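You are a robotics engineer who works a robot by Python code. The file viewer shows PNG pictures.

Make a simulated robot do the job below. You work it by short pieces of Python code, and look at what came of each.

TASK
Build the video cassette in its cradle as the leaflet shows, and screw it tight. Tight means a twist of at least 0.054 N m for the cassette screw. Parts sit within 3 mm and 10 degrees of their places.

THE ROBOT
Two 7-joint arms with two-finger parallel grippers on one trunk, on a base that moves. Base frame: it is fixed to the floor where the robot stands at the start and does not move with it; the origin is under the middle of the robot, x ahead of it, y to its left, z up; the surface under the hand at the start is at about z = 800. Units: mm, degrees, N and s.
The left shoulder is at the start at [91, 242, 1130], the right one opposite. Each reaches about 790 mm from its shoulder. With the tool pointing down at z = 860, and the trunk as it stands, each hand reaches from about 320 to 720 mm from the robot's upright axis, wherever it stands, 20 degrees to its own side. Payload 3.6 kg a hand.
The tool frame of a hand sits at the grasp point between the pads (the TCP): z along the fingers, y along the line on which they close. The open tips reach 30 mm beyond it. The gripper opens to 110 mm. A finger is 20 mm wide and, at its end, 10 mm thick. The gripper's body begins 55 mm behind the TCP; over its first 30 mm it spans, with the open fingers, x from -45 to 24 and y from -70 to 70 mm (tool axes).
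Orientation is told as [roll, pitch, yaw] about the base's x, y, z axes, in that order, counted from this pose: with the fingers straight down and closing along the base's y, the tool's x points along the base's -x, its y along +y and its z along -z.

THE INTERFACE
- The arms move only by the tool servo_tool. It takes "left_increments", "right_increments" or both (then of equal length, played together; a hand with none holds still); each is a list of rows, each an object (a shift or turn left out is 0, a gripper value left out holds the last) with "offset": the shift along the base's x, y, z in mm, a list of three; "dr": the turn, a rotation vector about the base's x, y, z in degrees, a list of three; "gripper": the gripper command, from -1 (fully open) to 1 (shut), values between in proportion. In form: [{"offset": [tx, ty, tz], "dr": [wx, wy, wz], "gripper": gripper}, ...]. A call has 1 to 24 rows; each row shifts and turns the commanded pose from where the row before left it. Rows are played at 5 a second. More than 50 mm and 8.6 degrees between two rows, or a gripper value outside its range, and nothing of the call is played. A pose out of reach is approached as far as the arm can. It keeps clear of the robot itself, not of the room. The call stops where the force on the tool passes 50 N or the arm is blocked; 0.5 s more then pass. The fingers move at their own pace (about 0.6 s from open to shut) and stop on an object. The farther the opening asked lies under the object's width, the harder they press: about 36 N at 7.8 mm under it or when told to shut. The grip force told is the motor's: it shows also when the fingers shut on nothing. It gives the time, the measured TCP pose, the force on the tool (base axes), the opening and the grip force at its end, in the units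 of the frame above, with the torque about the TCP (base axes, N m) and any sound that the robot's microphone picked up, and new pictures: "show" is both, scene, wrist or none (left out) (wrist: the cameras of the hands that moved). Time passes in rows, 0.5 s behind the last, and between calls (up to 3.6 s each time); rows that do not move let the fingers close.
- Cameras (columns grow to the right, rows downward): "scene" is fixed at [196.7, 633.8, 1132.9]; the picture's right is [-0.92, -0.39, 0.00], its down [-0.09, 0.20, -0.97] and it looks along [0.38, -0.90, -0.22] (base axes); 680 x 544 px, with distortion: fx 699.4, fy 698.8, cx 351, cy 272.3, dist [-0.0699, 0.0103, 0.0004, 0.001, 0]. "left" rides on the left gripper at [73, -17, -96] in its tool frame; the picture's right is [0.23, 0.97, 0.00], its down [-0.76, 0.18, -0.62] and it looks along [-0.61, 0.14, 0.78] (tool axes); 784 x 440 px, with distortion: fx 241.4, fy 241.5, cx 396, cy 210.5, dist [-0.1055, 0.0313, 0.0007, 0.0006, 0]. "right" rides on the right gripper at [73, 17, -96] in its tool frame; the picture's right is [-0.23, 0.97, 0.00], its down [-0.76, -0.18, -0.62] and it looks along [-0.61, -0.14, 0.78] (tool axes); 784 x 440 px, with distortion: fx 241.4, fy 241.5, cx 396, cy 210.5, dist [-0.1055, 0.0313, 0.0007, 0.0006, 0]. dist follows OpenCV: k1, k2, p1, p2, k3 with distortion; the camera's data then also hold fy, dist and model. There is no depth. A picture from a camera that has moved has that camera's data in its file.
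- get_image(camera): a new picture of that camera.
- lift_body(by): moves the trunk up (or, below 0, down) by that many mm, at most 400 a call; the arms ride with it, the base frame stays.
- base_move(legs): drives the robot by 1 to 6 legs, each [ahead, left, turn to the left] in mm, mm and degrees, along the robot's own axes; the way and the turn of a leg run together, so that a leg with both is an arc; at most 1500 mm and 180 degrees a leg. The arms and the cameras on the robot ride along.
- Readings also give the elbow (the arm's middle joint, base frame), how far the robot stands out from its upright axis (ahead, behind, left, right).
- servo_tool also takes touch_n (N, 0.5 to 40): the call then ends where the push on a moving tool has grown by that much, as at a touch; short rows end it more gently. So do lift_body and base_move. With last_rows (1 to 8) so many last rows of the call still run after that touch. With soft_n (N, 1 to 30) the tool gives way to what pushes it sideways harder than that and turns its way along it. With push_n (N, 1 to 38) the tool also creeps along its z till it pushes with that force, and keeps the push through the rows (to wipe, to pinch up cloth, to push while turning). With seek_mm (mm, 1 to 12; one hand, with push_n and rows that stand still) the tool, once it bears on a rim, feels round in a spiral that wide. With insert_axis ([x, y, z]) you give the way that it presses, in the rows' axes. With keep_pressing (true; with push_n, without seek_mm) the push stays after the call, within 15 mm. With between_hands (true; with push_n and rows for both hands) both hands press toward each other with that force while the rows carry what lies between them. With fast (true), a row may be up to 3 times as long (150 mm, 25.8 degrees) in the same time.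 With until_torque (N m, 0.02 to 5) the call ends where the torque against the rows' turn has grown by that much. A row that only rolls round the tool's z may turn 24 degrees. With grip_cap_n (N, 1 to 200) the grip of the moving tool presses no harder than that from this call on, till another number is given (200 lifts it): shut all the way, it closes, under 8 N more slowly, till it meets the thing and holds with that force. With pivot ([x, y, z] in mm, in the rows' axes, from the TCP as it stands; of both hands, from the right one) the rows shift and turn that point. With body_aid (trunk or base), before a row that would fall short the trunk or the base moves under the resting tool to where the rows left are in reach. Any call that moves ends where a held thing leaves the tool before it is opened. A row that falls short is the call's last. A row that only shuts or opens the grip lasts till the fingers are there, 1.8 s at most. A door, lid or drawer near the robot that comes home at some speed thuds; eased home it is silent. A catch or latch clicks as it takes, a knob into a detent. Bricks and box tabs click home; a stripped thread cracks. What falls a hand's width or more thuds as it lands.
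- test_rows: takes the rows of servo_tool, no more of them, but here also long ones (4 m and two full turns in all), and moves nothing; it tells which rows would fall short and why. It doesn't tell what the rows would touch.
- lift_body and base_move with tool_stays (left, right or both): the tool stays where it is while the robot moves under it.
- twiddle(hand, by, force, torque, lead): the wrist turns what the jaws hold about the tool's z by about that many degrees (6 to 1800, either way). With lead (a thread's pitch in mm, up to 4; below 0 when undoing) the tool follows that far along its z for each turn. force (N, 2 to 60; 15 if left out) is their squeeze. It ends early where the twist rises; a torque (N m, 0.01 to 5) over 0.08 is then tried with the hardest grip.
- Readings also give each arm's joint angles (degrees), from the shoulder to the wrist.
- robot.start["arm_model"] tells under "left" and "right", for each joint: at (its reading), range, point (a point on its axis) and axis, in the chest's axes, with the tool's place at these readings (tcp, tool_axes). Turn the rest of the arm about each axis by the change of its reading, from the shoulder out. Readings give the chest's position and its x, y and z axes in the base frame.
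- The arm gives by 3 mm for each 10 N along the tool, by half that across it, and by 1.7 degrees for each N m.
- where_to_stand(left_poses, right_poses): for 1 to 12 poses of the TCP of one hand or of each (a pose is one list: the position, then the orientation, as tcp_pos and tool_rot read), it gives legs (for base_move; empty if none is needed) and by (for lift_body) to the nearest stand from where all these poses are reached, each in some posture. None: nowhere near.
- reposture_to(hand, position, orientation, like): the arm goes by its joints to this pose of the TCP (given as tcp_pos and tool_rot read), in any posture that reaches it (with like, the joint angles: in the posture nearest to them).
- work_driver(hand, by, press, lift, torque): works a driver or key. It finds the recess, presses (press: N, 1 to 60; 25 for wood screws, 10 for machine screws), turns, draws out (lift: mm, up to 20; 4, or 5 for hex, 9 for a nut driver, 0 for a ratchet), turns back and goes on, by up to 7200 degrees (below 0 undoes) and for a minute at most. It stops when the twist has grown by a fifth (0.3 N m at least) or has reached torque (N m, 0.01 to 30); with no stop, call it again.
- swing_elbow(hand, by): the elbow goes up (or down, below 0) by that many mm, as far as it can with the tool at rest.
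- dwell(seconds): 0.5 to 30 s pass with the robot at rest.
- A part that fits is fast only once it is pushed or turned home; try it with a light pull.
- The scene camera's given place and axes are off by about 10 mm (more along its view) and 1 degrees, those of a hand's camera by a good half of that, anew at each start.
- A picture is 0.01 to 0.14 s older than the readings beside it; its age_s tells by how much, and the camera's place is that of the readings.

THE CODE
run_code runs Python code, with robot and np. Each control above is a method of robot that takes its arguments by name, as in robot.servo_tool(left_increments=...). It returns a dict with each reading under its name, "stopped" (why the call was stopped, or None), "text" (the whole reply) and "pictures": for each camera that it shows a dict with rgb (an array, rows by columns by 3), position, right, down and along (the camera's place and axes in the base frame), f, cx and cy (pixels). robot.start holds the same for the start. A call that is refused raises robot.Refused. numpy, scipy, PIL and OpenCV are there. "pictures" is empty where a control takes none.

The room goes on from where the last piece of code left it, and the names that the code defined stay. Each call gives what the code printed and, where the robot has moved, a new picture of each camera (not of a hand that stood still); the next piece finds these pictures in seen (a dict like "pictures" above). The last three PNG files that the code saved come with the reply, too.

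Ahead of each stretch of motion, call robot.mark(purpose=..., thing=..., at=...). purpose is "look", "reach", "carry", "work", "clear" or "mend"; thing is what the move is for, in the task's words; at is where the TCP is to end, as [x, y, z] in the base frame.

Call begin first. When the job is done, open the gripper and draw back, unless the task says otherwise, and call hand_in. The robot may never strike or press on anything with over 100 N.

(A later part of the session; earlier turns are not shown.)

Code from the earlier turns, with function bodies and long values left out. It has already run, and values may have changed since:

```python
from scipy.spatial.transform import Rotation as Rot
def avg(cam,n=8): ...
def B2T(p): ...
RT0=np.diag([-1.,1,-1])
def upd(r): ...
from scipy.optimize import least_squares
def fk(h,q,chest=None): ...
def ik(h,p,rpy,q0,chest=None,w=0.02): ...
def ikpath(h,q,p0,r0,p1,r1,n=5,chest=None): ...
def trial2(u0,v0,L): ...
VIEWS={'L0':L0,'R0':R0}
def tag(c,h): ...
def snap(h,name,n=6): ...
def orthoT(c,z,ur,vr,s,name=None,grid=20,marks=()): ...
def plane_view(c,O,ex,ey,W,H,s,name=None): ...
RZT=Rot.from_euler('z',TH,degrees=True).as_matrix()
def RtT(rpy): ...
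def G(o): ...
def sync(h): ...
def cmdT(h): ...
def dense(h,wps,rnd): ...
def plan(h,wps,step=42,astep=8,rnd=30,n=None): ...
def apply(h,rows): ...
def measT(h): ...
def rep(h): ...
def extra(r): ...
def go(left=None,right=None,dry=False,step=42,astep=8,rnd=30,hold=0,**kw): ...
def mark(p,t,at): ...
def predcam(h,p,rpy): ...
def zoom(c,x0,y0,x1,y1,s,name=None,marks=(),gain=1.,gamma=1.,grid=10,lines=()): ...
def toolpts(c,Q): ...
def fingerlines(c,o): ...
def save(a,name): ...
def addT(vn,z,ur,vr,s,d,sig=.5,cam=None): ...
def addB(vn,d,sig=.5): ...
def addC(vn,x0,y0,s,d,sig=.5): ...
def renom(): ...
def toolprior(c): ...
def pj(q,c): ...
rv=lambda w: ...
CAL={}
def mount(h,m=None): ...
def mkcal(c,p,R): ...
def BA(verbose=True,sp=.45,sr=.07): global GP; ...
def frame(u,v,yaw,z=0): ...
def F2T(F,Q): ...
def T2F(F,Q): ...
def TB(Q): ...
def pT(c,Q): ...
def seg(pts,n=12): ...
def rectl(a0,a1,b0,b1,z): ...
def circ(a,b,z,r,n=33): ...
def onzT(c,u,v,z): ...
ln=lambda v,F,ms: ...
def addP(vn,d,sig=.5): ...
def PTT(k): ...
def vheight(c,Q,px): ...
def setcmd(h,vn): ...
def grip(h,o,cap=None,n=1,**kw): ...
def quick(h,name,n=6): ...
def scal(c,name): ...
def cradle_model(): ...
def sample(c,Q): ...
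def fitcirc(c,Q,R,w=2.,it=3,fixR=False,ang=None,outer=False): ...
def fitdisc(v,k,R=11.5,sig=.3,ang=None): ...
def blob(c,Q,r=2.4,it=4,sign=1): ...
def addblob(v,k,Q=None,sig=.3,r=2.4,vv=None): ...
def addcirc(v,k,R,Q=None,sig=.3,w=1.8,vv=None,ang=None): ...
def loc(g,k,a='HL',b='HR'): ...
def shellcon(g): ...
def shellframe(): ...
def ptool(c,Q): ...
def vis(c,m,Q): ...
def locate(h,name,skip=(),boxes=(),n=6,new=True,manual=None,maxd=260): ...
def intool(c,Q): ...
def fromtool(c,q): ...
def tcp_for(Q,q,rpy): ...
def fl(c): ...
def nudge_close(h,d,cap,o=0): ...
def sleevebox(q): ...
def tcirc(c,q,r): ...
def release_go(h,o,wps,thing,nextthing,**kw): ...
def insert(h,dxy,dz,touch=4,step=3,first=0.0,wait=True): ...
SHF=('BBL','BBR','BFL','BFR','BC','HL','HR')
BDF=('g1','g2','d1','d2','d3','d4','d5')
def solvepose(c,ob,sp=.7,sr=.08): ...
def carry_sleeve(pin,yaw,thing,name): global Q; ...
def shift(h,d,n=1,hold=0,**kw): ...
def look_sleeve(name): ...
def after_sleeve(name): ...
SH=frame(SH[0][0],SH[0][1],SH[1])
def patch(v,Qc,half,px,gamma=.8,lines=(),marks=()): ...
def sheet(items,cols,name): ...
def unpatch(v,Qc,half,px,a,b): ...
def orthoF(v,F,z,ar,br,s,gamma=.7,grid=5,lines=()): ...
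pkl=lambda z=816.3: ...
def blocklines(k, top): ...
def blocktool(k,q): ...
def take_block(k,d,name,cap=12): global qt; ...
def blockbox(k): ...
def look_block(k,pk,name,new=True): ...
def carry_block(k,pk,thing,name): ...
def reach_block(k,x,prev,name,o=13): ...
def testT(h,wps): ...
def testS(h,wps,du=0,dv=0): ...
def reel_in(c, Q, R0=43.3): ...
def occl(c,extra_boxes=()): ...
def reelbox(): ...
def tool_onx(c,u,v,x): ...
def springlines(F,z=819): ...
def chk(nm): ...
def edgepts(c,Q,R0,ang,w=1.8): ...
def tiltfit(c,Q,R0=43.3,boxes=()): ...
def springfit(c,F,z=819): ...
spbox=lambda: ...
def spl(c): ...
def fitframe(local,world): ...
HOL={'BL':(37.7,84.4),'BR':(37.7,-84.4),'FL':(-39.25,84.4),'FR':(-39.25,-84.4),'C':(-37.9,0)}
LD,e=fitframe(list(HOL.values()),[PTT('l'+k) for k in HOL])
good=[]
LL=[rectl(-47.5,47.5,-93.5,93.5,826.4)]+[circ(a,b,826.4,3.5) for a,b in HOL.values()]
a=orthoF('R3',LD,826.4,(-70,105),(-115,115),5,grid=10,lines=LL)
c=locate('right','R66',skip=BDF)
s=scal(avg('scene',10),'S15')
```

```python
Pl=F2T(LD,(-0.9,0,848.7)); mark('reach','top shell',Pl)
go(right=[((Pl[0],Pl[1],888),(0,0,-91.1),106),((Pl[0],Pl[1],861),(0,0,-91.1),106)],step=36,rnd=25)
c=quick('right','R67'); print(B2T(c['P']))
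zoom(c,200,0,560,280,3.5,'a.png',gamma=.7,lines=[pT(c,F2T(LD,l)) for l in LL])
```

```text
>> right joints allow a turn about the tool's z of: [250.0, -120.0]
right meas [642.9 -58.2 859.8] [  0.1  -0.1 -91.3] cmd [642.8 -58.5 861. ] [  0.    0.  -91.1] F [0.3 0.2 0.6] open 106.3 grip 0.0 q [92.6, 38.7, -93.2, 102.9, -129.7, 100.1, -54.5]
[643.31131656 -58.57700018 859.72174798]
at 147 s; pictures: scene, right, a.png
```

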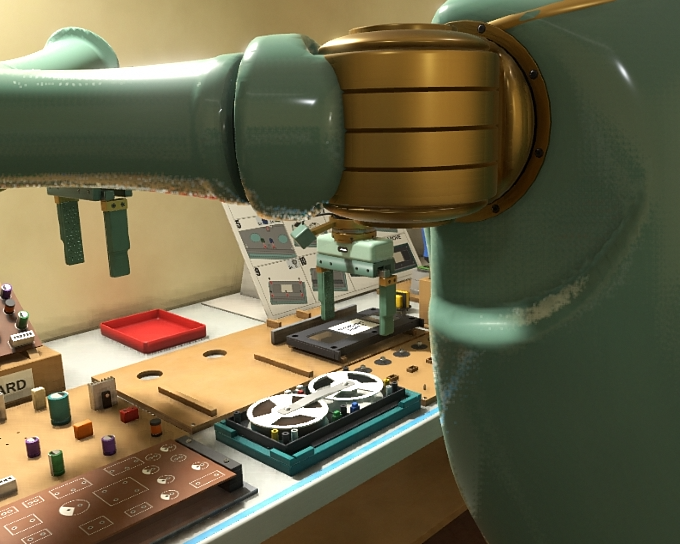

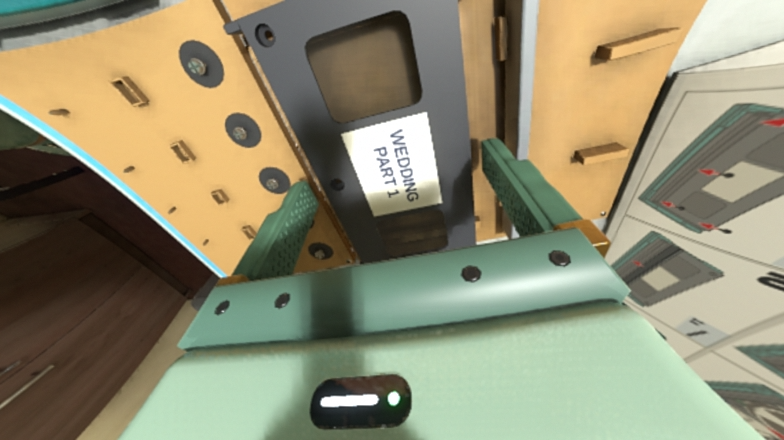

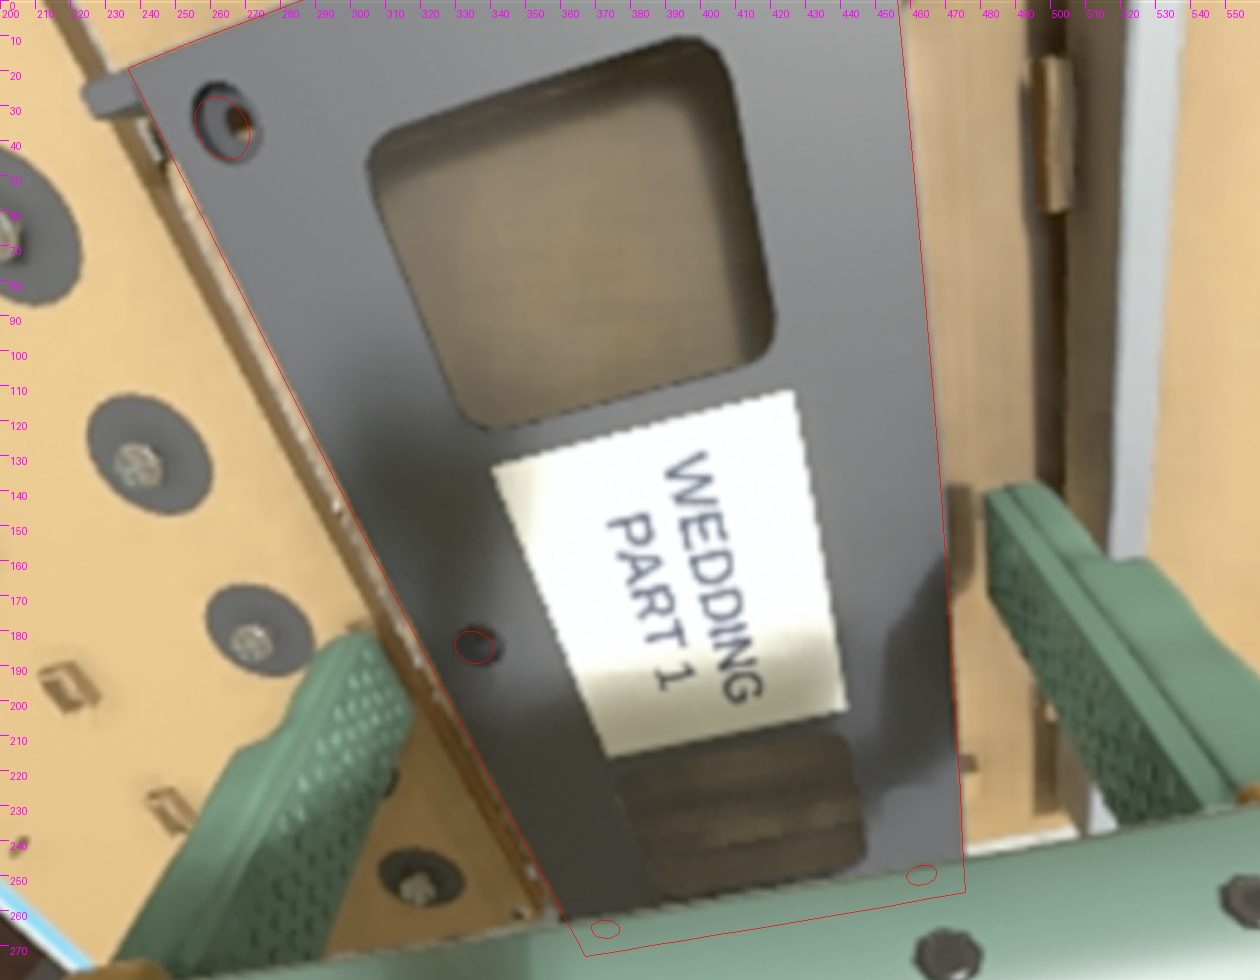

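```python
print(SHF,BDF)
c=locate('right','R67',skip=SHF,new=False)
for k in ('FL','C'):
    Q,R,e,fr=fitcirc(c,F2T(LD,(*HOL[k],826.4)),4.4,1.5); print(k,T2F(LD,Q).round(2),round(R,2),round(e,2),fr)
save(orthoF('R67',LD,826.4,(-65,90),(-90,100),6,grid=10,lines=LL),'a.png')
```

```text
('BBL', 'BBR', 'BFL', 'BFR', 'BC', 'HL', 'HR') ('g1', 'g2', 'd1', 'd2', 'd3', 'd4', 'd5')
R67 pose [642.44 -58.74 859.59] [ 7.000e-02 -9.000e-02 -9.131e+01] vs reading [-0.87 -0.16 -0.13] sd [0.25 0.18 0.3 ] vs cmd [-0.32 -0.26 -1.41]
    {'d1': [0.2, 0.2], 'd2': [-0.4, -0.2], 'd3': [0.1, -0.1], 'd5': [-0.1, 0.0]}
FL [-39.15  84.49 826.4 ] 4.53 0.08 0.9333333333333333
C [-3.776e+01  3.000e-02  8.264e+02] 4.46 0.18 1.0
at 147 s; pictures: a.png
```

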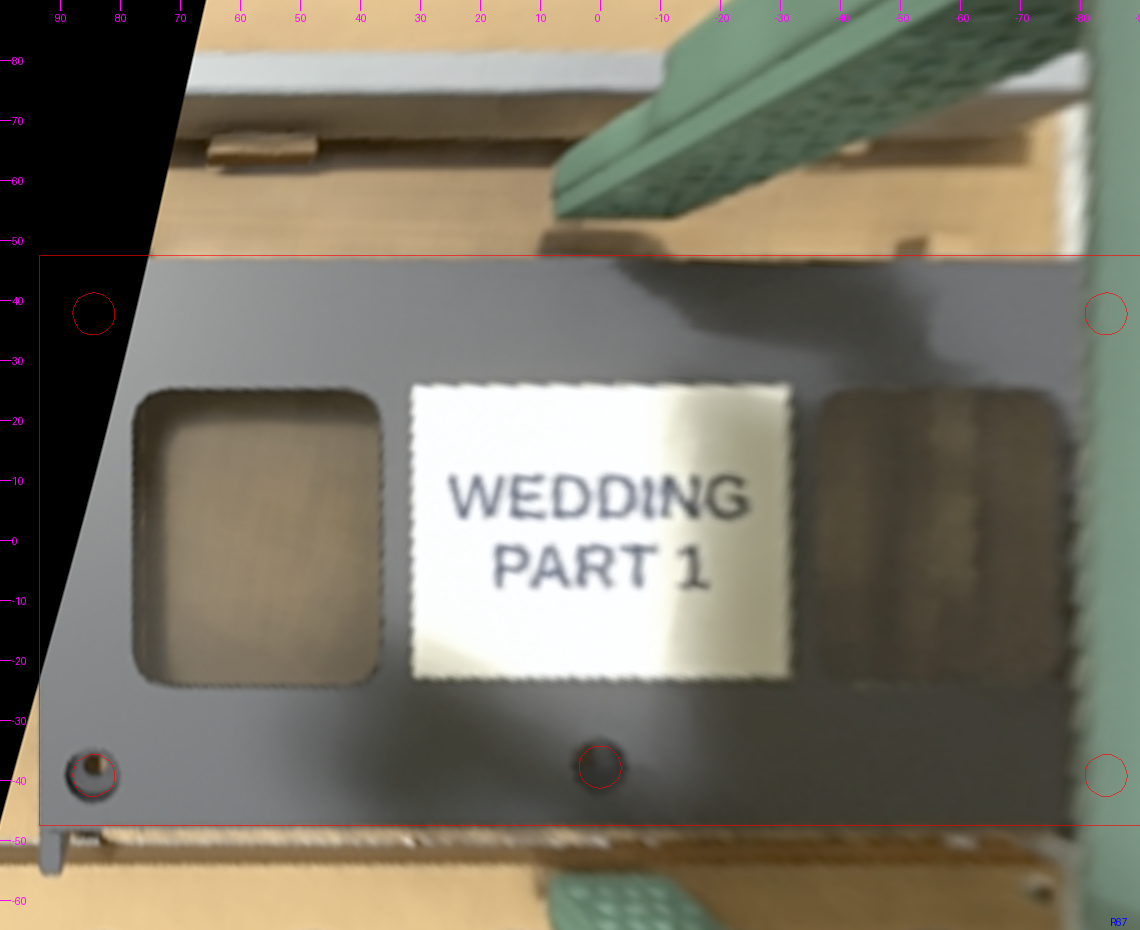

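```python
Pl=F2T(LD,(-0.3,15,849)); mark('reach','top shell',Pl)
go(right=[(Pl,(0,0,-91.05),104)],step=8,touch_n=4)
c=locate('right','R68',skip=SHF); print(T2F(LD,B2T(c['P'])).round(2))
zoom(c,200,0,560,280,3.5,'a.png',gamma=.7,lines=[pT(c,F2T(LD,l)) for l in LL])
```

```text
>> right joints allow a turn about the tool's z of: [250.0, -130.0]
right meas [643.3 -41.8 851. ] [  0.1  -0.1 -91.3] cmd [643.6 -43.5 849. ] [  0.   0. -91.] F [ 0.1 -0.5  0.8] open 104.2 grip 0.0 q [90.6, 35.9, -92.0, 101.3, -131.6, 100.7, -53.6]
R68 pose [643.32 -42.7  850.87] [ 9.000e-02 -1.000e-01 -9.131e+01] vs reading [ 0.1  -0.18 -0.22] sd [0.35 0.17 0.4 ] vs cmd [-0.33  0.8   1.87]
    {'d1': [0.1, 0.1], 'd2': [-0.1, -0.1]}
[-6.5000e-01  1.5790e+01  8.5087e+02]
at 148 s; pictures: scene, right, a.png
```

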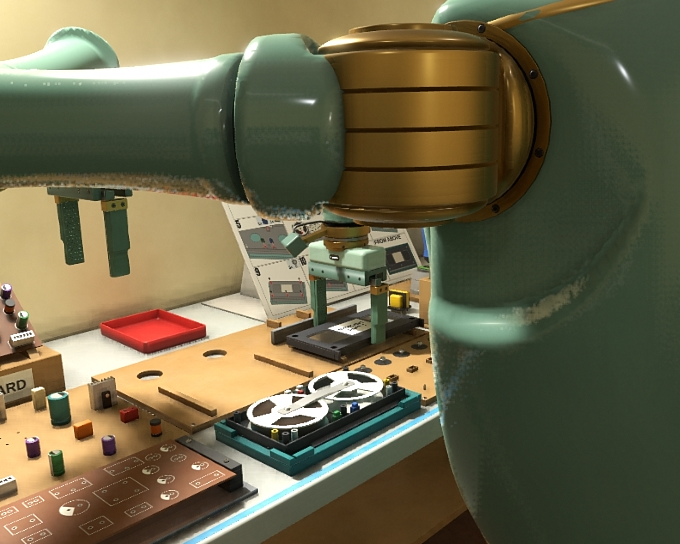

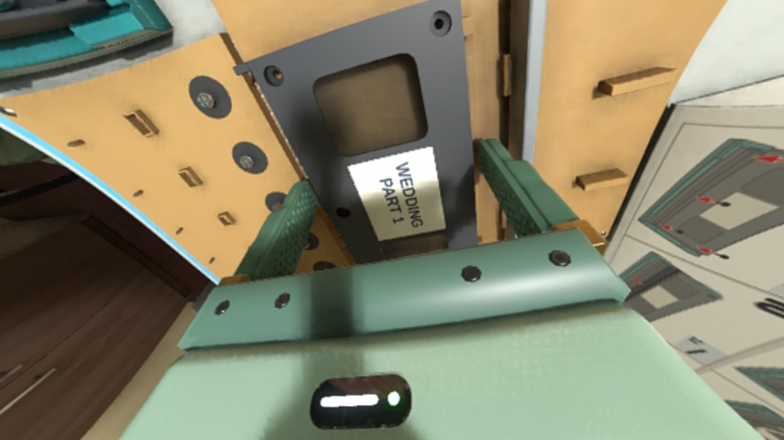

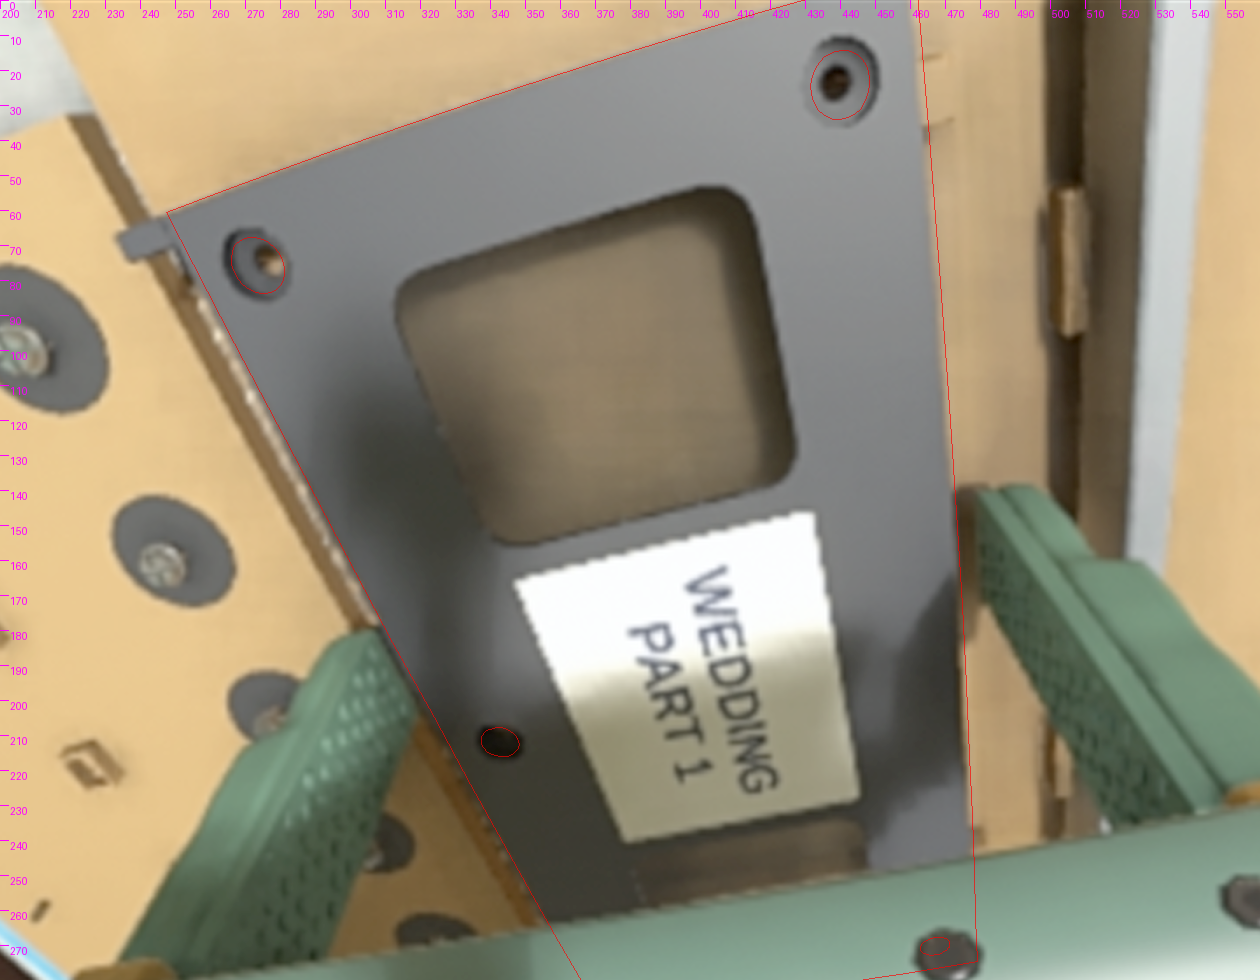

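```python
r=nudge_close('right',(0.3,0,-2),22)
def edge_on_line(c,F,z,a0,a1,bs,axis=0,sign=0,m=None):
    # sub-pixel edge along frame axis `axis`, at positions bs of the other axis
    out=[]
    for b in bs:
        a=np.linspace(a0,a1,81); P=[]
        for db in(-1.5,-.75,0,.75,1.5):
            q=np.c_[a,np.full(81,b+db),np.full(81,z)] if axis==0 else np.c_[np.full(81,b+db),a,np.full(81,z)]
            P.append(F2T(F,q))
        P=np.array(P)
        if m is not None and not vis(c,m,P[2,::10]).all(): continue
        o,ok=sample(c,P); o=o.mean(0); g=np.linalg.norm(o[8:]-o[:-8],axis=1) if sign==0 else sign*(o[8:]-o[:-8]).mean(1)
        j=g.argmax(); 
        if j in(0,len(g)-1): continue
        w=np.clip(g-.6*g[j],0,None)*(abs(np.arange(len(g))-j)<12); out.append((b,(w*a[4:-4]).sum()/w.sum(),g[j]))
    return np.array(out)
def lidobs(c,F,z):
    m=occl(c); ob=[]
    for k in HOL:
        Q0=F2T(F,(*HOL[k],z))
        if vis(c,m,circ(*Q0,6,9)).all():
            Q,R,e,fr=fitcirc(c,Q0,4.5,1.5)
            if e<.3: ob.append((k,T2F(F,Q),R,e))
    return ob
c=locate('right','R69',skip=SHF)
for v in ('R67','R68','R69'):
    c=CAL[v]; print(v,[(k,q[:2].round(2).tolist(),round(R,2)) for k,q,R,e in lidobs(c,LD,826.4)])
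    m=occl(c)
    for nm,a0,a1,bs,ax in (('back',44,50,range(-60,91,15),0),('front',-51,-45,range(-60,91,15),0),('labB',23,29,range(-25,26,10),0),('labF',-26,-20,range(-25,26,10),0),('labL',28.5,34.5,range(-18,22,9),1),('labR',-34.5,-28.5,range(-18,22,9),1),('left',90.5,96.5,range(-40,41,20),1)):
        E=edge_on_line(c,LD,826.4,a0,a1,bs,ax,m=m)
        if len(E): print('  ',nm,[(int(b),round(a,2)) for b,a,g in E.tolist()])
```

```text
>> right joints allow a turn about the tool's z of: [250.0, -130.0]
right meas [643.  -41.7 847.7] [ -0.1   0.  -91.1] cmd [643.6 -42.7 848.9] [  0.1  -0.1 -91.3] F [-0.  -0.2  0.8] open 94.6 grip 21.4 q [90.4, 35.8, -92.1, 101.0, -131.6, 100.4, -54.0]
R69 pose [643.22 -42.79 848.15] [ 4.000e-02 -8.000e-02 -9.095e+01] vs reading [ 0.05 -0.52 -0.17] sd [0.35 0.17 0.4 ] vs cmd [-0.4  -0.09 -0.72]
    {'d1': [0.1, 0.1], 'd2': [-0.1, -0.1]}
R67 [('FL', [-39.14, 84.49], np.float64(4.56)), ('C', [-37.78, 0.02], np.float64(4.44))]
   back [(-60, 47.09), (-45, 46.74), (-30, 46.89), (-15, 47.04), (0, 47.09), (15, 47.04), (30, 47.03), (45, 46.93), (60, 46.97)]
   front [(-60, -49.15), (-45, -48.07), (-30, -49.83), (-15, -49.93), (30, -48.27), (75, -50.53), (90, -48.23)]
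   labB [(-25, 25.78), (-15, 25.63), (-5, 25.81), (5, 25.73), (15, 25.69), (25, 25.68)]
   labF [(-25, -22.84), (-15, -23.05), (-5, -22.93), (5, -22.93), (15, -22.95), (25, -22.91)]
   labL [(-18, 31.15), (-9, 31.21), (0, 31.23), (9, 31.24), (18, 31.23)]
   labR [(-18, -31.51), (-9, -31.48), (0, -31.38), (9, -31.43), (18, -31.42)]
   left [(-40, 93.53)]
R68 [('BL', [37.68, 84.65], np.float64(4.62)), ('FL', [-39.28, 84.54], np.float64(4.52)), ('C', [-37.88, 0.03], np.float64(4.13))]
   back [(-45, 46.87), (-30, 46.84), (-15, 46.54), (0, 46.72), (30, 47.3), (45, 46.83), (60, 46.87), (75, 46.97)]
   front [(-45, -47.95), (-30, -48.16), (-15, -48.06), (0, -48.3), (45, -48.39), (60, -48.4), (75, -49.84), (90, -49.2)]
   labB [(-25, 25.54), (-15, 25.43), (-5, 25.52), (5, 25.46), (15, 25.54), (25, 25.53)]
   labF [(-25, -23.04), (-15, -23.11), (-5, -23.06), (5, -23.12), (15, -23.14), (25, -23.2)]
   labL [(-18, 31.26), (-9, 31.27), (0, 31.28), (9, 31.35), (18, 31.3)]
   labR [(-18, -31.23), (-9, -31.3), (0, -31.29), (9, -31.2), (18, -31.28)]
   left [(-40, 93.52), (-20, 93.52), (0, 93.61)]
R69 [('BL', [37.89, 84.38], np.float64(4.62)), ('FL', [-39.1, 84.57], np.float64(4.55)), ('C', [-37.98, 0.2], np.float64(4.16))]
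   back [(-45, 46.78), (-30, 46.41), (-15, 46.65), (45, 46.86), (60, 46.95), (75, 46.99)]
   front [(-45, -49.01), (-30, -48.24), (-15, -49.32), (0, -48.51), (45, -48.24), (60, -49.73), (75, -49.77), (90, -49.02)]
   labB [(-25, 25.47), (-15, 25.36), (-5, 25.29), (5, 25.43), (15, 25.41), (25, 25.55)]
   labF [(-25, -23.28), (-15, -23.19), (-5, -23.14), (5, -23.19), (15, -23.18), (25, -23.16)]
   labL [(-18, 31.21), (-9, 31.17), (0, 31.21), (9, 31.13), (18, 31.19)]
   labR [(-18, -31.36), (-9, -31.52), (0, -31.44), (9, -31.25), (18, -31.66)]
   left [(-40, 93.52), (-20, 93.49), (0, 93.47)]
at 149 s; pictures: scene, right
```

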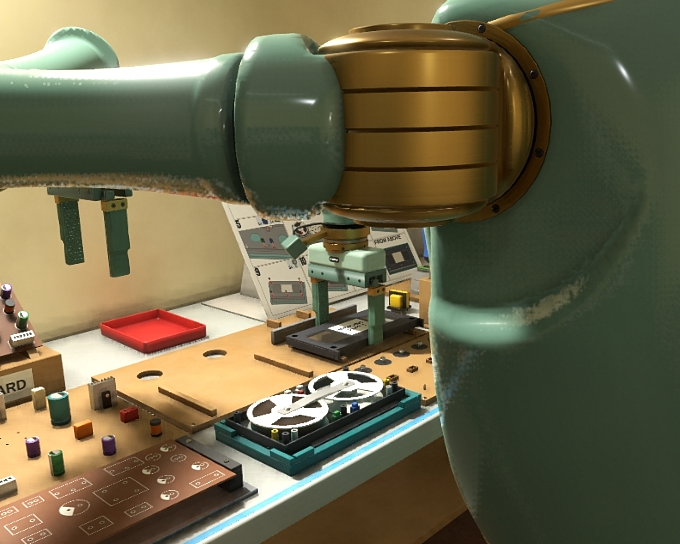

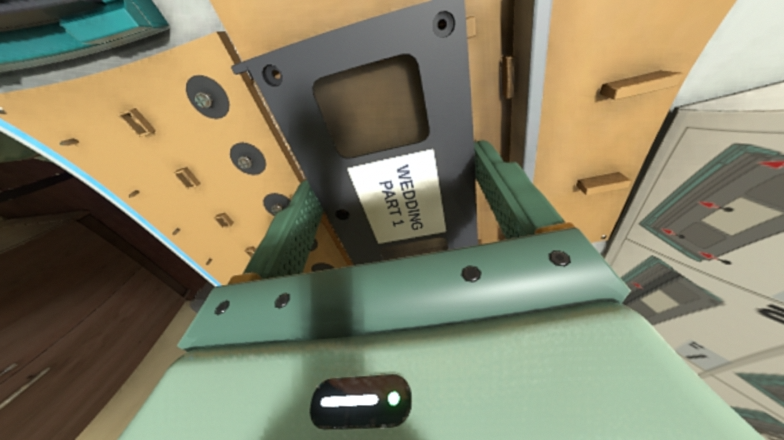

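```python
LM=dict(BL=(37.7,84.5),BR=(37.7,-84.4),FL=(-39.25,84.5),FR=(-39.25,-84.4),C=(-37.85,0))
LE=(('back',46.92,range(-60,91,15),0),('labB',25.6,range(-25,26,10),0),('labF',-23.03,range(-25,26,10),0),('labL',31.27,range(-18,22,9),1),('labR',-31.35,range(-18,22,9),1),('left',93.53,range(-40,41,20),1))
def lidfit(c,F,z,it=2,quiet=False,edges=LE,holes=True):
    for i in range(it):
        m=occl(c) if 'hand' in c else None; C=B2T(c['position']); O=[]
        for k,q,R,e in (lidobs(c,F,z) if holes else []):
            W=F2T(F,q); O+=[(W,0,LM[k][0],3.),(W,1,LM[k][1],3.)]
        for nm,a,bs,ax in edges:
            for b,aa,g in edge_on_line(c,F,z,a-2.5,a+2.5,bs,ax,m=m):
                if g>12: O.append((F2T(F,(aa,b,z) if ax==0 else (b,aa,z)),ax,a,1.))
        def res(x):
            F1=frame(*x[:3]); return np.array([w*(T2F(F1,C+(W-C)*(x[3]-C[2])/(z-C[2]))[ax]-a) for W,ax,a,w in O])
        s=least_squares(res,[F[0][0],F[0][1],F[1],z],loss='cauchy',f_scale=.25); F=frame(*s.x[:3]); z=s.x[3]
    if not quiet: print('lid',s.x.round(2),'n',len(O),'res',np.median(abs(s.fun)).round(2))
    return F,z
c=CAL['R69']; F,z=lidfit(c,LD,826.4)
ql=intool(c,F2T(F,(0,0,z))); qlx=intool(c,F2T(F,(0,80,z))); dyaw=F[1]-Rot.from_matrix(RZT.T@c['R']@RT0).as_euler('xyz',degrees=True)[2]-90
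print(ql.round(2),dyaw)
rp=(0,0,-91.01-dyaw); Pt=tcp_for(F2T(SH,(0.3,0.6,834.6)),ql,rp); print(Pt)
mark('carry','top shell',Pt)
go(right=[((643.2,-42.8,882),None,None),((Pt[0],Pt[1],885),rp,None),((Pt[0],Pt[1],Pt[2]+13.5),rp,None)],step=32,rnd=22)
c=quick('right','R70')
def lidguess(c):
    A=fromtool(c,ql); B=fromtool(c,qlx); return frame(A[0],A[1],np.degrees(np.arctan2(-(B-A)[0],(B-A)[1]))),A[2]
print(lidguess(c)); F,z=lidfit(c,*lidguess(c))
```

```text
lid [643.51 -58.54  -1.31 826.4 ] n 38 res 0.06
[-15.71   0.54  21.78] -0.357496242013454
[502.09018687 179.47093783 856.37745638]
  >> right joints allow a turn about the tool's z of: [210.0, -160.0]
right meas [502.3 181.  870.1] [ -0.1   0.  -91.1] cmd [502.1 179.5 869.9] [  0.    0.  -90.7] F [-0.4 -0.9 -0.3] open 94.5 grip 20.8 q [89.3, 0.5, -92.2, 103.6, -138.3, 110.6, -21.6]
((array([503.13995347, 165.27681593,   0.        ]), np.float64(-1.38781151029542)), np.float64(848.2478223864132))
lid [503.16 165.32  -1.34 848.38] n 38 res 0.08
at 152 s; pictures: scene, right
```

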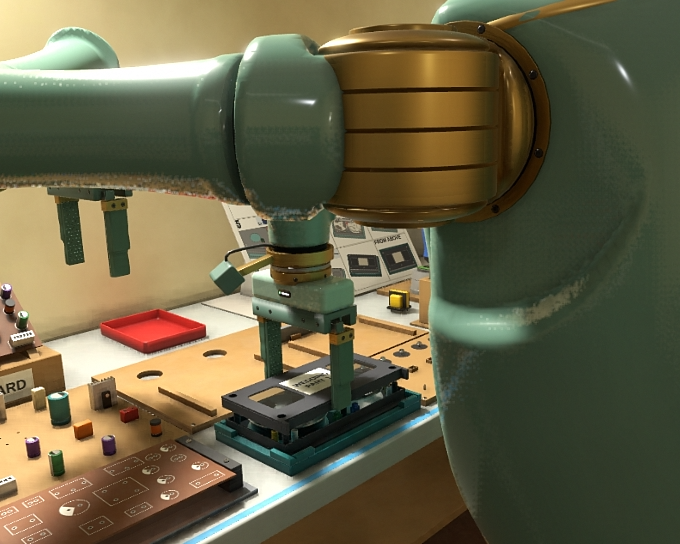

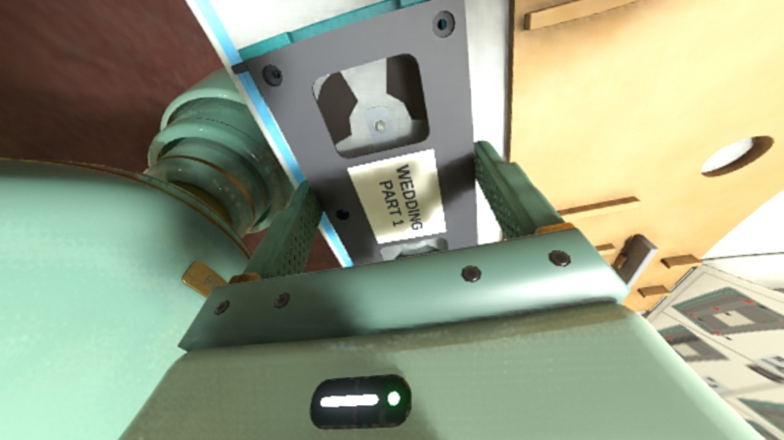

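```python
save(np.hstack([orthoF(v,SH,828.2,(-30,30),(30,85),9,gamma=.8) for v in('R66','R64','R70')]),'a.png')
save(np.hstack([orthoF(v,frame(0,0,0),805.9,(400,760),(60,290),2.2,gamma=.9,grid=20) for v in('R66','R64','R70')]),'b.png')
```

```text
at 152 s; pictures: a.png, b.png
```

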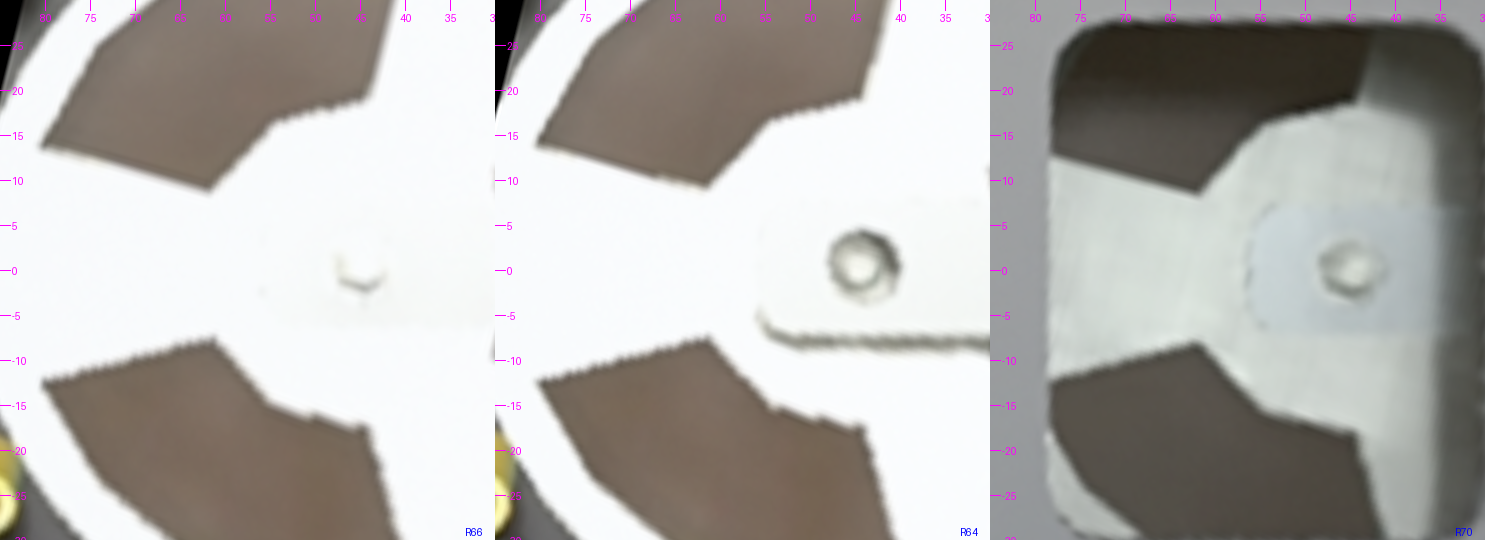

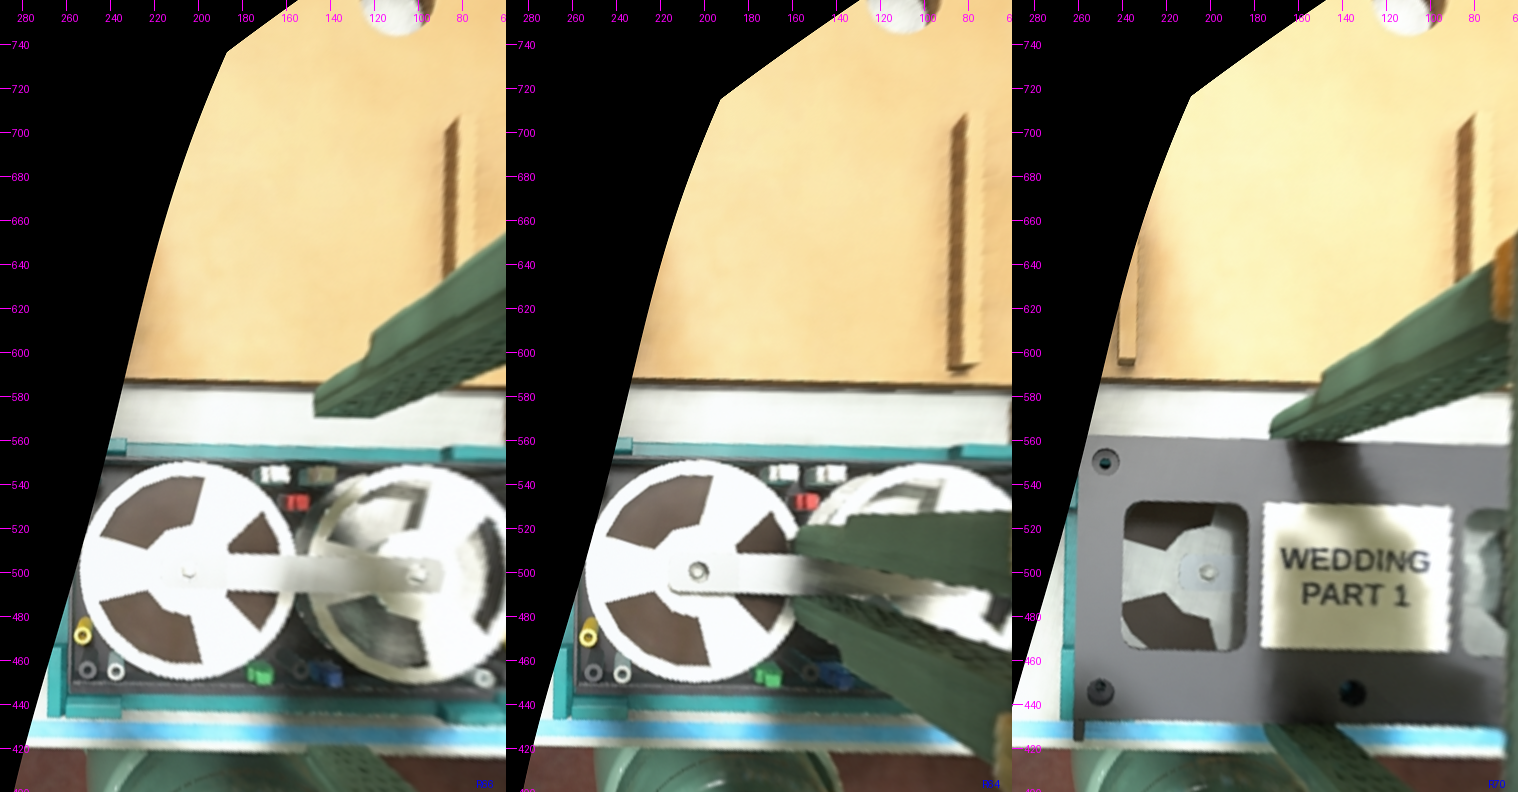

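```python
def edge_at(c,Q,n,w=2.5,sign=0,al=1.):
    t=np.array([-n[1],n[0],0]); a=np.linspace(-w,w,61)
    P=np.array([Q+a[:,None]*n+t*d*al for d in(-1,-.5,0,.5,1)]); o,ok=sample(c,P)
    if not ok.all(): return None
    o=o.mean(0).mean(1); g=o[8:]-o[:-8]
    if sign==0: sign=np.sign(g[np.abs(g).argmax()])
    g=g*sign; j=g.argmax()
    if j in(0,len(g)-1) or g[j]<8: return None
    w_=np.clip(g-.6*g[j],0,None)*(abs(np.arange(len(g))-j)<12); return Q+n*(w_*a[4:-4]).sum()/w_.sum(),sign
def mkedges(refs,segs,boxes={}):
    out=[]
    for A,B,N,wt in segs:
        A=np.array(A,float); B=np.array(B,float); t=(B-A)/np.linalg.norm(B-A); n=np.array([-t[1],t[0],0])
        for k in np.linspace(0,1,N):
            Q=A+(B-A)*k; rs=[]
            for v in refs:
                c=CAL[v]
                if not vis(c,MK[v],[Q-3*n,Q+3*n]).all(): continue
                e=edge_at(c,Q,n)
                if e: rs.append(e)
            if rs and len({r[1] for r in rs})==1 and np.ptp([r[0]@n for r in rs])<.7: out.append((np.mean([r[0] for r in rs],0),n,rs[0][1],wt))
    return out
def track(name,E,boxes=(),sp=1.,sr=.1):
    c=CAL[name]; p,R=toolprior(VIEWS[name]); t,Rm=mount(c['hand'])
    for it in range(3):
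        m=occl(c,boxes); O=[]
        for Q,n,sg,wt in E:
            if not vis(c,m,[Q-3*n,Q+3*n]).all(): continue
            e=edge_at(c,Q,n,sign=sg)
            if e: O.append((intool(c,e[0])-t,Q,n,wt))
        D=np.array([o[0] for o in O]); Q=np.array([o[1] for o in O]); N=np.array([o[2] for o in O]); W=np.array([o[3] for o in O])
        def f(d,raw=False):
            R_=rv(d[3:])@R; C=B2T(p+d[:3]+R_@t); Dw=B2T(D@R_.T); X=C+Dw*((Q[:,2]-C[2])/Dw[:,2])[:,None]; e=((X-Q)*N).sum(1)
            if raw: return e
            e=e/W; return np.r_[d/np.array([sp,sp,.5]+[sr]*3),np.sign(e)*np.sqrt(np.log1p(e*e))]
        s=least_squares(f,np.zeros(6)); d=s.x; c=mkcal(VIEWS[name],p+d[:3],rv(d[3:])@R)
    CAL[name]=c; setcmd(c['hand'],name)
    print(name,'pose',B2T(c['P']).round(2),Rot.from_matrix(RZT.T@c['R']@RT0).as_euler('xyz',degrees=True).round(2),'vs reading',B2T(d[:3]).round(2),d[3:].round(2),'n',len(O),'res',np.median(abs(f(d,True))).round(2))
    return c
MK={'R64':occl(CAL['R64'],spbox()),'R65':occl(CAL['R65'],spbox()),'R66':occl(CAL['R66'])}
S_=lambda a,b:F2T(SH,(a,b,828.2))
segs=[(S_(12.6,75),S_(9.4,64),4,.3),(S_(10.2,60.3),S_(15,56),3,.3),(S_(17.2,52.5),S_(18.6,46.5),3,.3),(S_(20.5,44),S_(24,43.3),2,.3),
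      (S_(-11.5,75),S_(-8.4,63.5),4,.3),(S_(-9.2,59.7),S_(-13.7,55.7),3,.3),(S_(-15.8,52),S_(-17.2,46),3,.3),(S_(-19.5,43.4),S_(-26,42),3,.3),
      ((588.3,225,805.9),(585.6,75,805.9),12,.5),((420.3,265,799.5),(420.3,75,799.5),14,.5),((640,89.5,805.9),(695,88.5,805.9),5,.6),
      ((440,268.3,816.5),(460,268,816.5),4,.4)]
EDG=mkedges(['R64','R65','R66'],segs); print(len(EDG))
def lidmask(): return []
def lidboxes():
    # lid without its left window
    B=[]
    for a0,a1,b0,b1 in((-57,-24,-94,94),(24,48,-94,94),(-48,48,78,94),(-48,48,-94,36.5)):
        if a0==-57: a0=-48.5
        B.append(np.array([[ql[0]+b,ql[1]+a,ql[2]+z] for a in(a0,a1) for b in(b0,b1) for z in(0,1)]))
    return B
def lidcheck(name):
    if name not in CAL: quick('right',name)
    c=track(name,EDG,boxes=lidboxes()); F,z=lidfit(c,*lidguess(c))
    d=np.r_[(SH[0]-F[0])[:2],SH[1]-F[1]]; print('to go',d.round(2),'ends',{k:(F2T(SH,(*HOL[k],0))-F2T(F,(*LM[k],0)))[:2].round(2).tolist() for k in('BL','FR')})
    return c,F,z,d
c,F,z,d=lidcheck('R70')
```

```text
50
R70 pose [503.35 180.52 869.62] [-4.000e-02 -2.000e-02 -9.102e+01] vs reading [ 0.46 -0.48 -0.4 ] [ 0.   -0.01  0.01] n 40 res 0.07
lid [503.63 164.84  -1.33 847.99] n 38 res 0.08
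to go [-1.49 -1.68  0.32] ends {'BL': [-1.96, -1.56], 'FR': [-1.02, -1.91]}
at 152 s; pictures: none, as the robot has not moved
```

```python
def corr(h,d,dyaw=0,n=1,**kw):
    rows=[{'offset':[float(x) for x in TB(np.array(d,float)/n)],'dr':[0,0,float(dyaw/n)]}]*n
    r=upd(robot.servo_tool(**{h+'_increments':rows},**kw)); apply(h,rows)
    if r['stopped']: print('STOPPED',r['stopped'])
    rep(h); return r
mark('carry','top shell',(502,179,856.3))
corr('right',(d[0]*.85,d[1]*.85,-5),d[2],n=2,touch_n=3)
c,F,z,d=lidcheck('R71')
s=scal(avg('scene',10),'S16'); zoom(s,210,345,430,480,6,'b.png',gamma=.6)
```

```text
right meas [500.9 178.4 863.6] [  0.   -0.1 -90.5] cmd [502.1 179.1 864.6] [ -0.   -0.  -90.7] F [ 0.3  0.7 -0.5] open 94.5 grip 20.9 q [88.7, 0.9, -92.8, 103.9, -138.6, 109.9, -21.7]
R71 pose [502.08 178.93 863.39] [ 2.000e-02 -9.000e-02 -9.041e+01] vs reading [ 0.9   0.58 -0.43] [ 0.02 -0.01  0.02] n 38 res 0.07
lid [ 5.0262e+02  1.6323e+02 -7.1000e-01  8.4180e+02] n 38 res 0.06
to go [-0.48 -0.07 -0.3 ] ends {'BL': [-0.04, -0.38], 'FR': [-0.91, 0.14]}
at 153 s; pictures: scene, right, b.png
```

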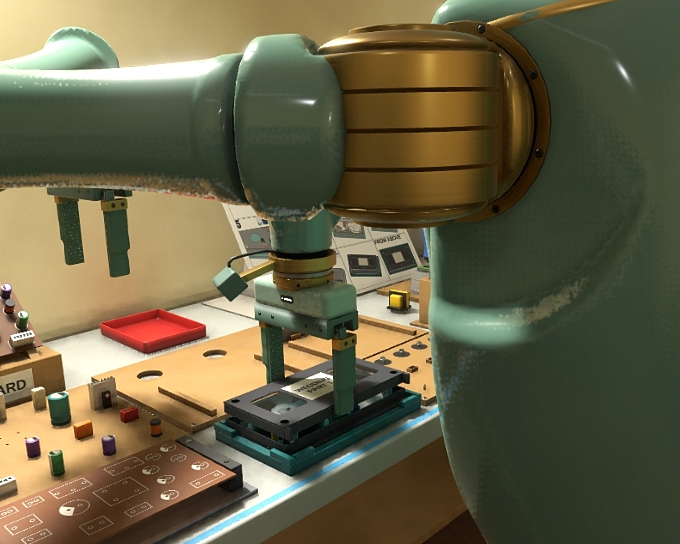

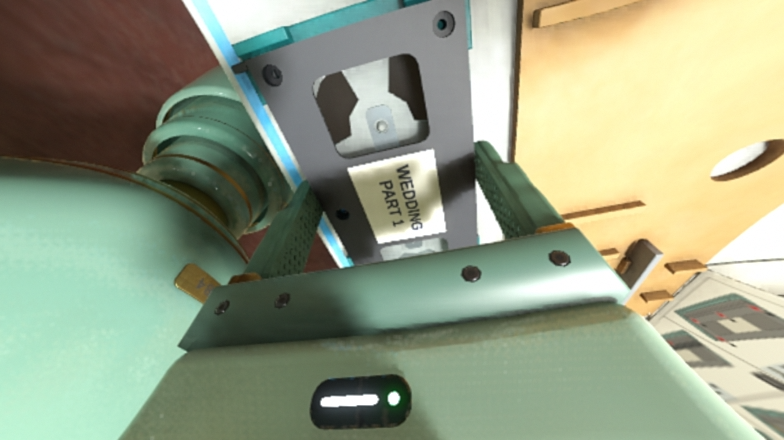

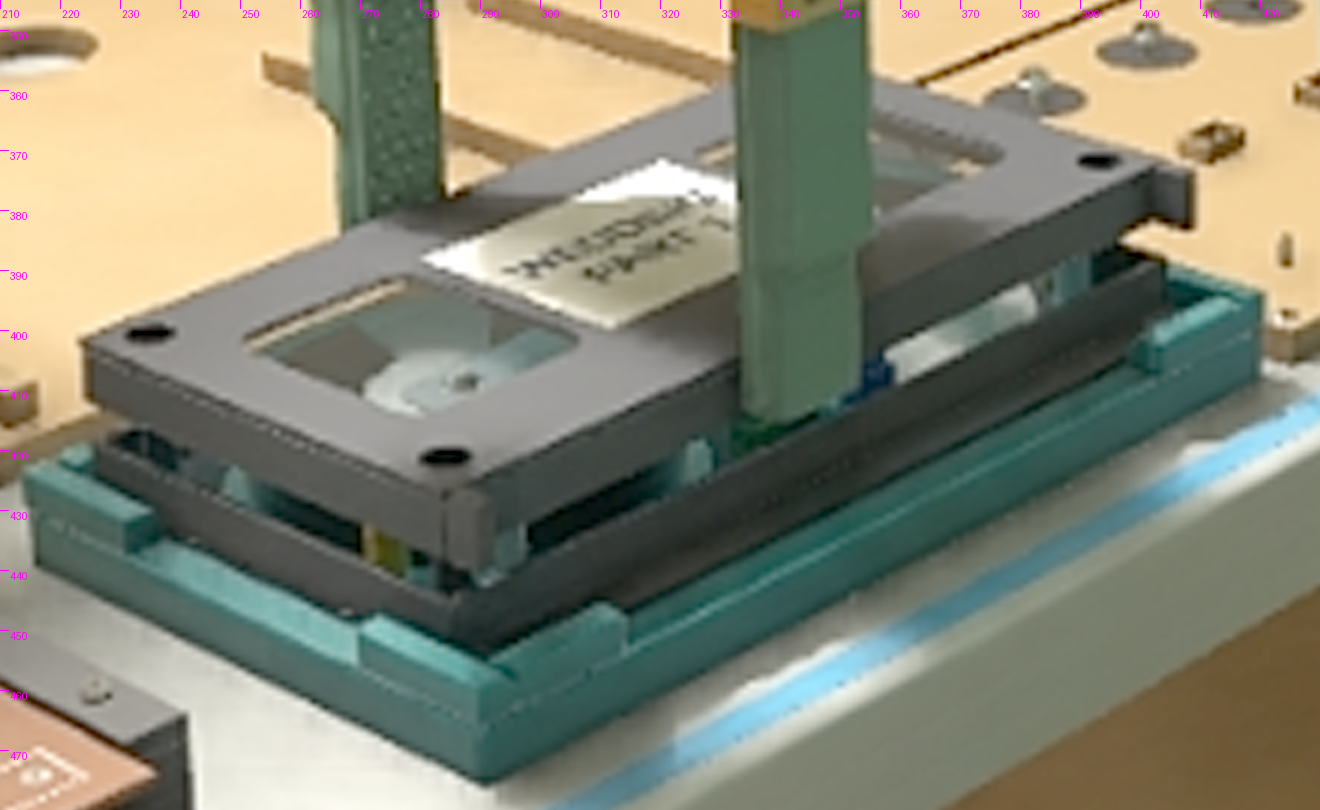

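```python
corr('right',(-0.35,-0.05,-4.5),-0.17,n=2,touch_n=3)
c,F,z,d=lidcheck('R72')
s=scal(avg('scene',10),'S16'); zoom(s,210,345,430,480,6,'b.png',gamma=.6)
```

```text
right meas [499.8 178.6 859.5] [  0.   -0.1 -90.5] cmd [501.7 178.9 858.9] [  0.   -0.1 -90.6] F [-0.5 -0.5 -0.6] open 94.5 grip 20.9 q [88.2, 0.9, -93.2, 104.0, -139.0, 109.5, -21.4]
R72 pose [500.96 178.49 859.29] [ 1.000e-02 -6.000e-02 -9.043e+01] vs reading [ 0.46 -0.03 -0.07] [0.02 0.01 0.02] n 37 res 0.06
lid [ 5.0151e+02  1.6283e+02 -7.2000e-01  8.3782e+02] n 36 res 0.07
to go [ 0.64  0.33 -0.29] ends {'BL': [1.06, 0.04], 'FR': [0.21, 0.54]}
at 153 s; pictures: scene, right, b.png
```

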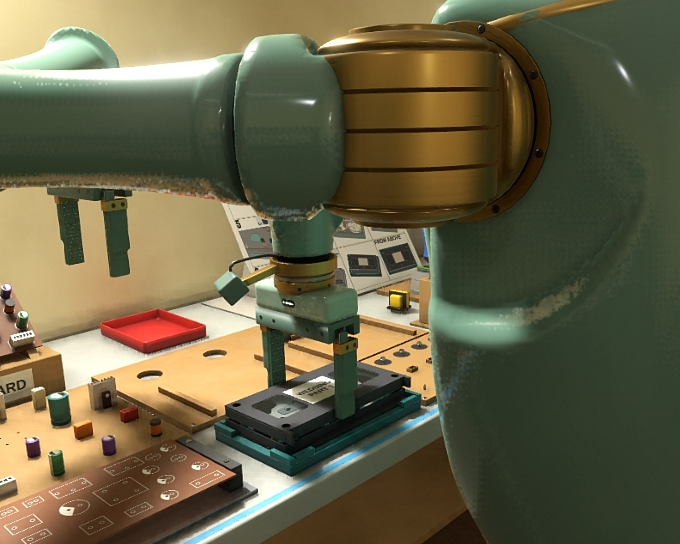

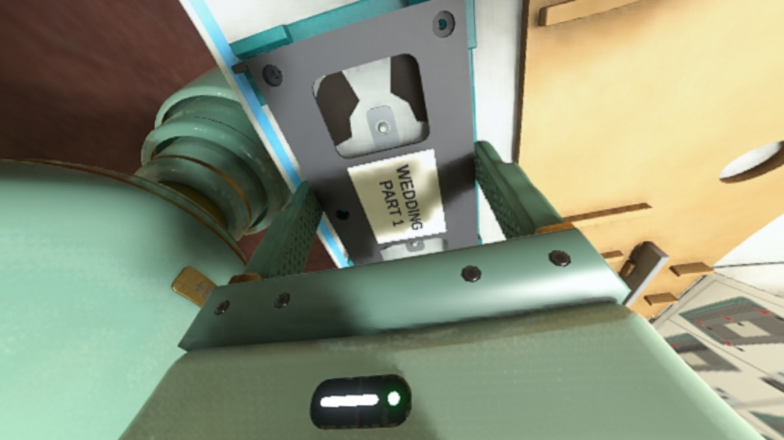

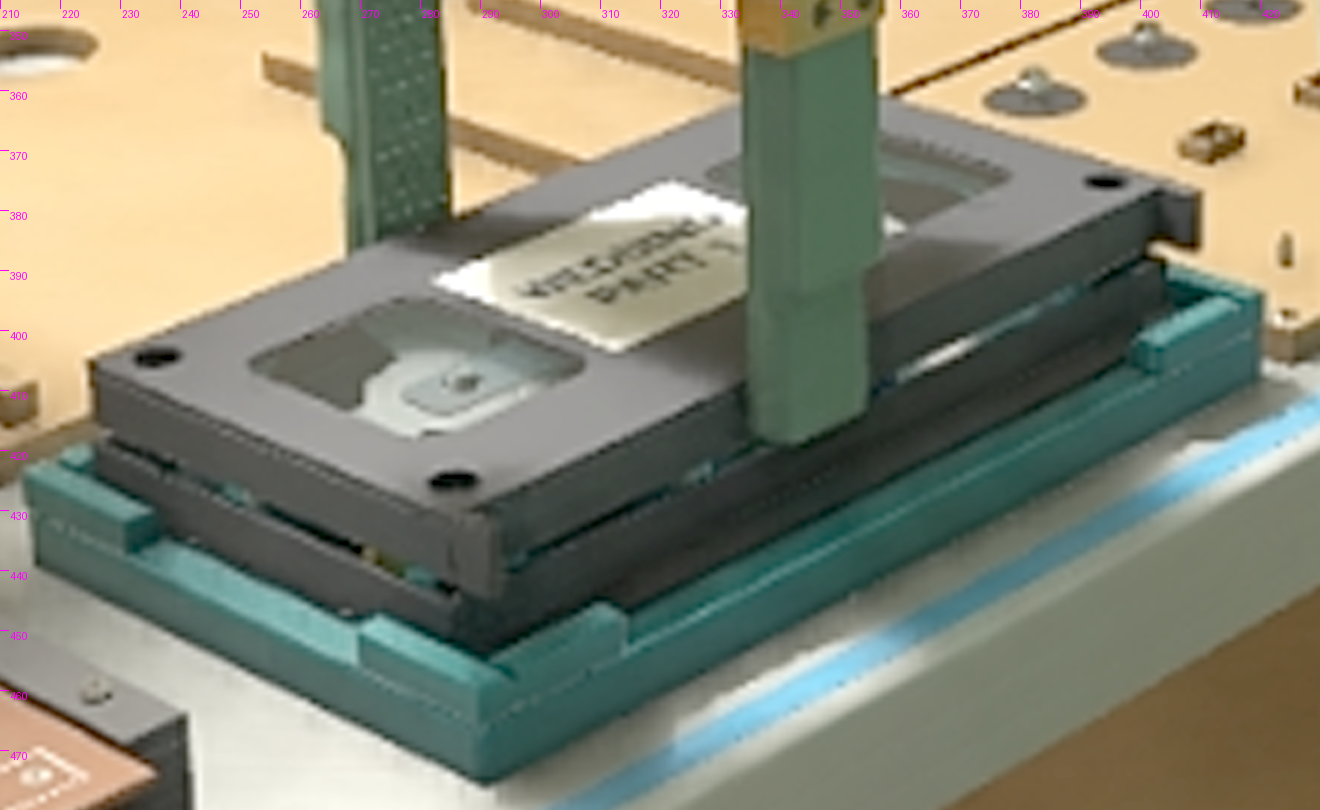

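```python
corr('right',(0.55,0.25,-1.5),-0.2,n=1,touch_n=3)
c,F,z,d=lidcheck('R73')
```

```text
right meas [501.5 178.7 858.2] [ -0.1  -0.1 -90.9] cmd [501.5 178.7 857.8] [  0.   -0.1 -90.6] F [0.3 0.4 0.2] open 94.5 grip 21.4 q [88.0, 0.9, -93.3, 103.7, -139.1, 109.4, -21.1]
R73 pose [501.63 178.6  857.71] [-1.100e-01 -5.000e-02 -9.094e+01] vs reading [ 0.1   0.26 -0.31] [0.02 0.02 0.01] n 36 res 0.06
lid [501.99 162.93  -1.23 836.14] n 36 res 0.06
to go [0.15 0.23 0.22] ends {'BL': [-0.17, 0.28], 'FR': [0.48, 0.07]}
at 154 s; pictures: scene
```

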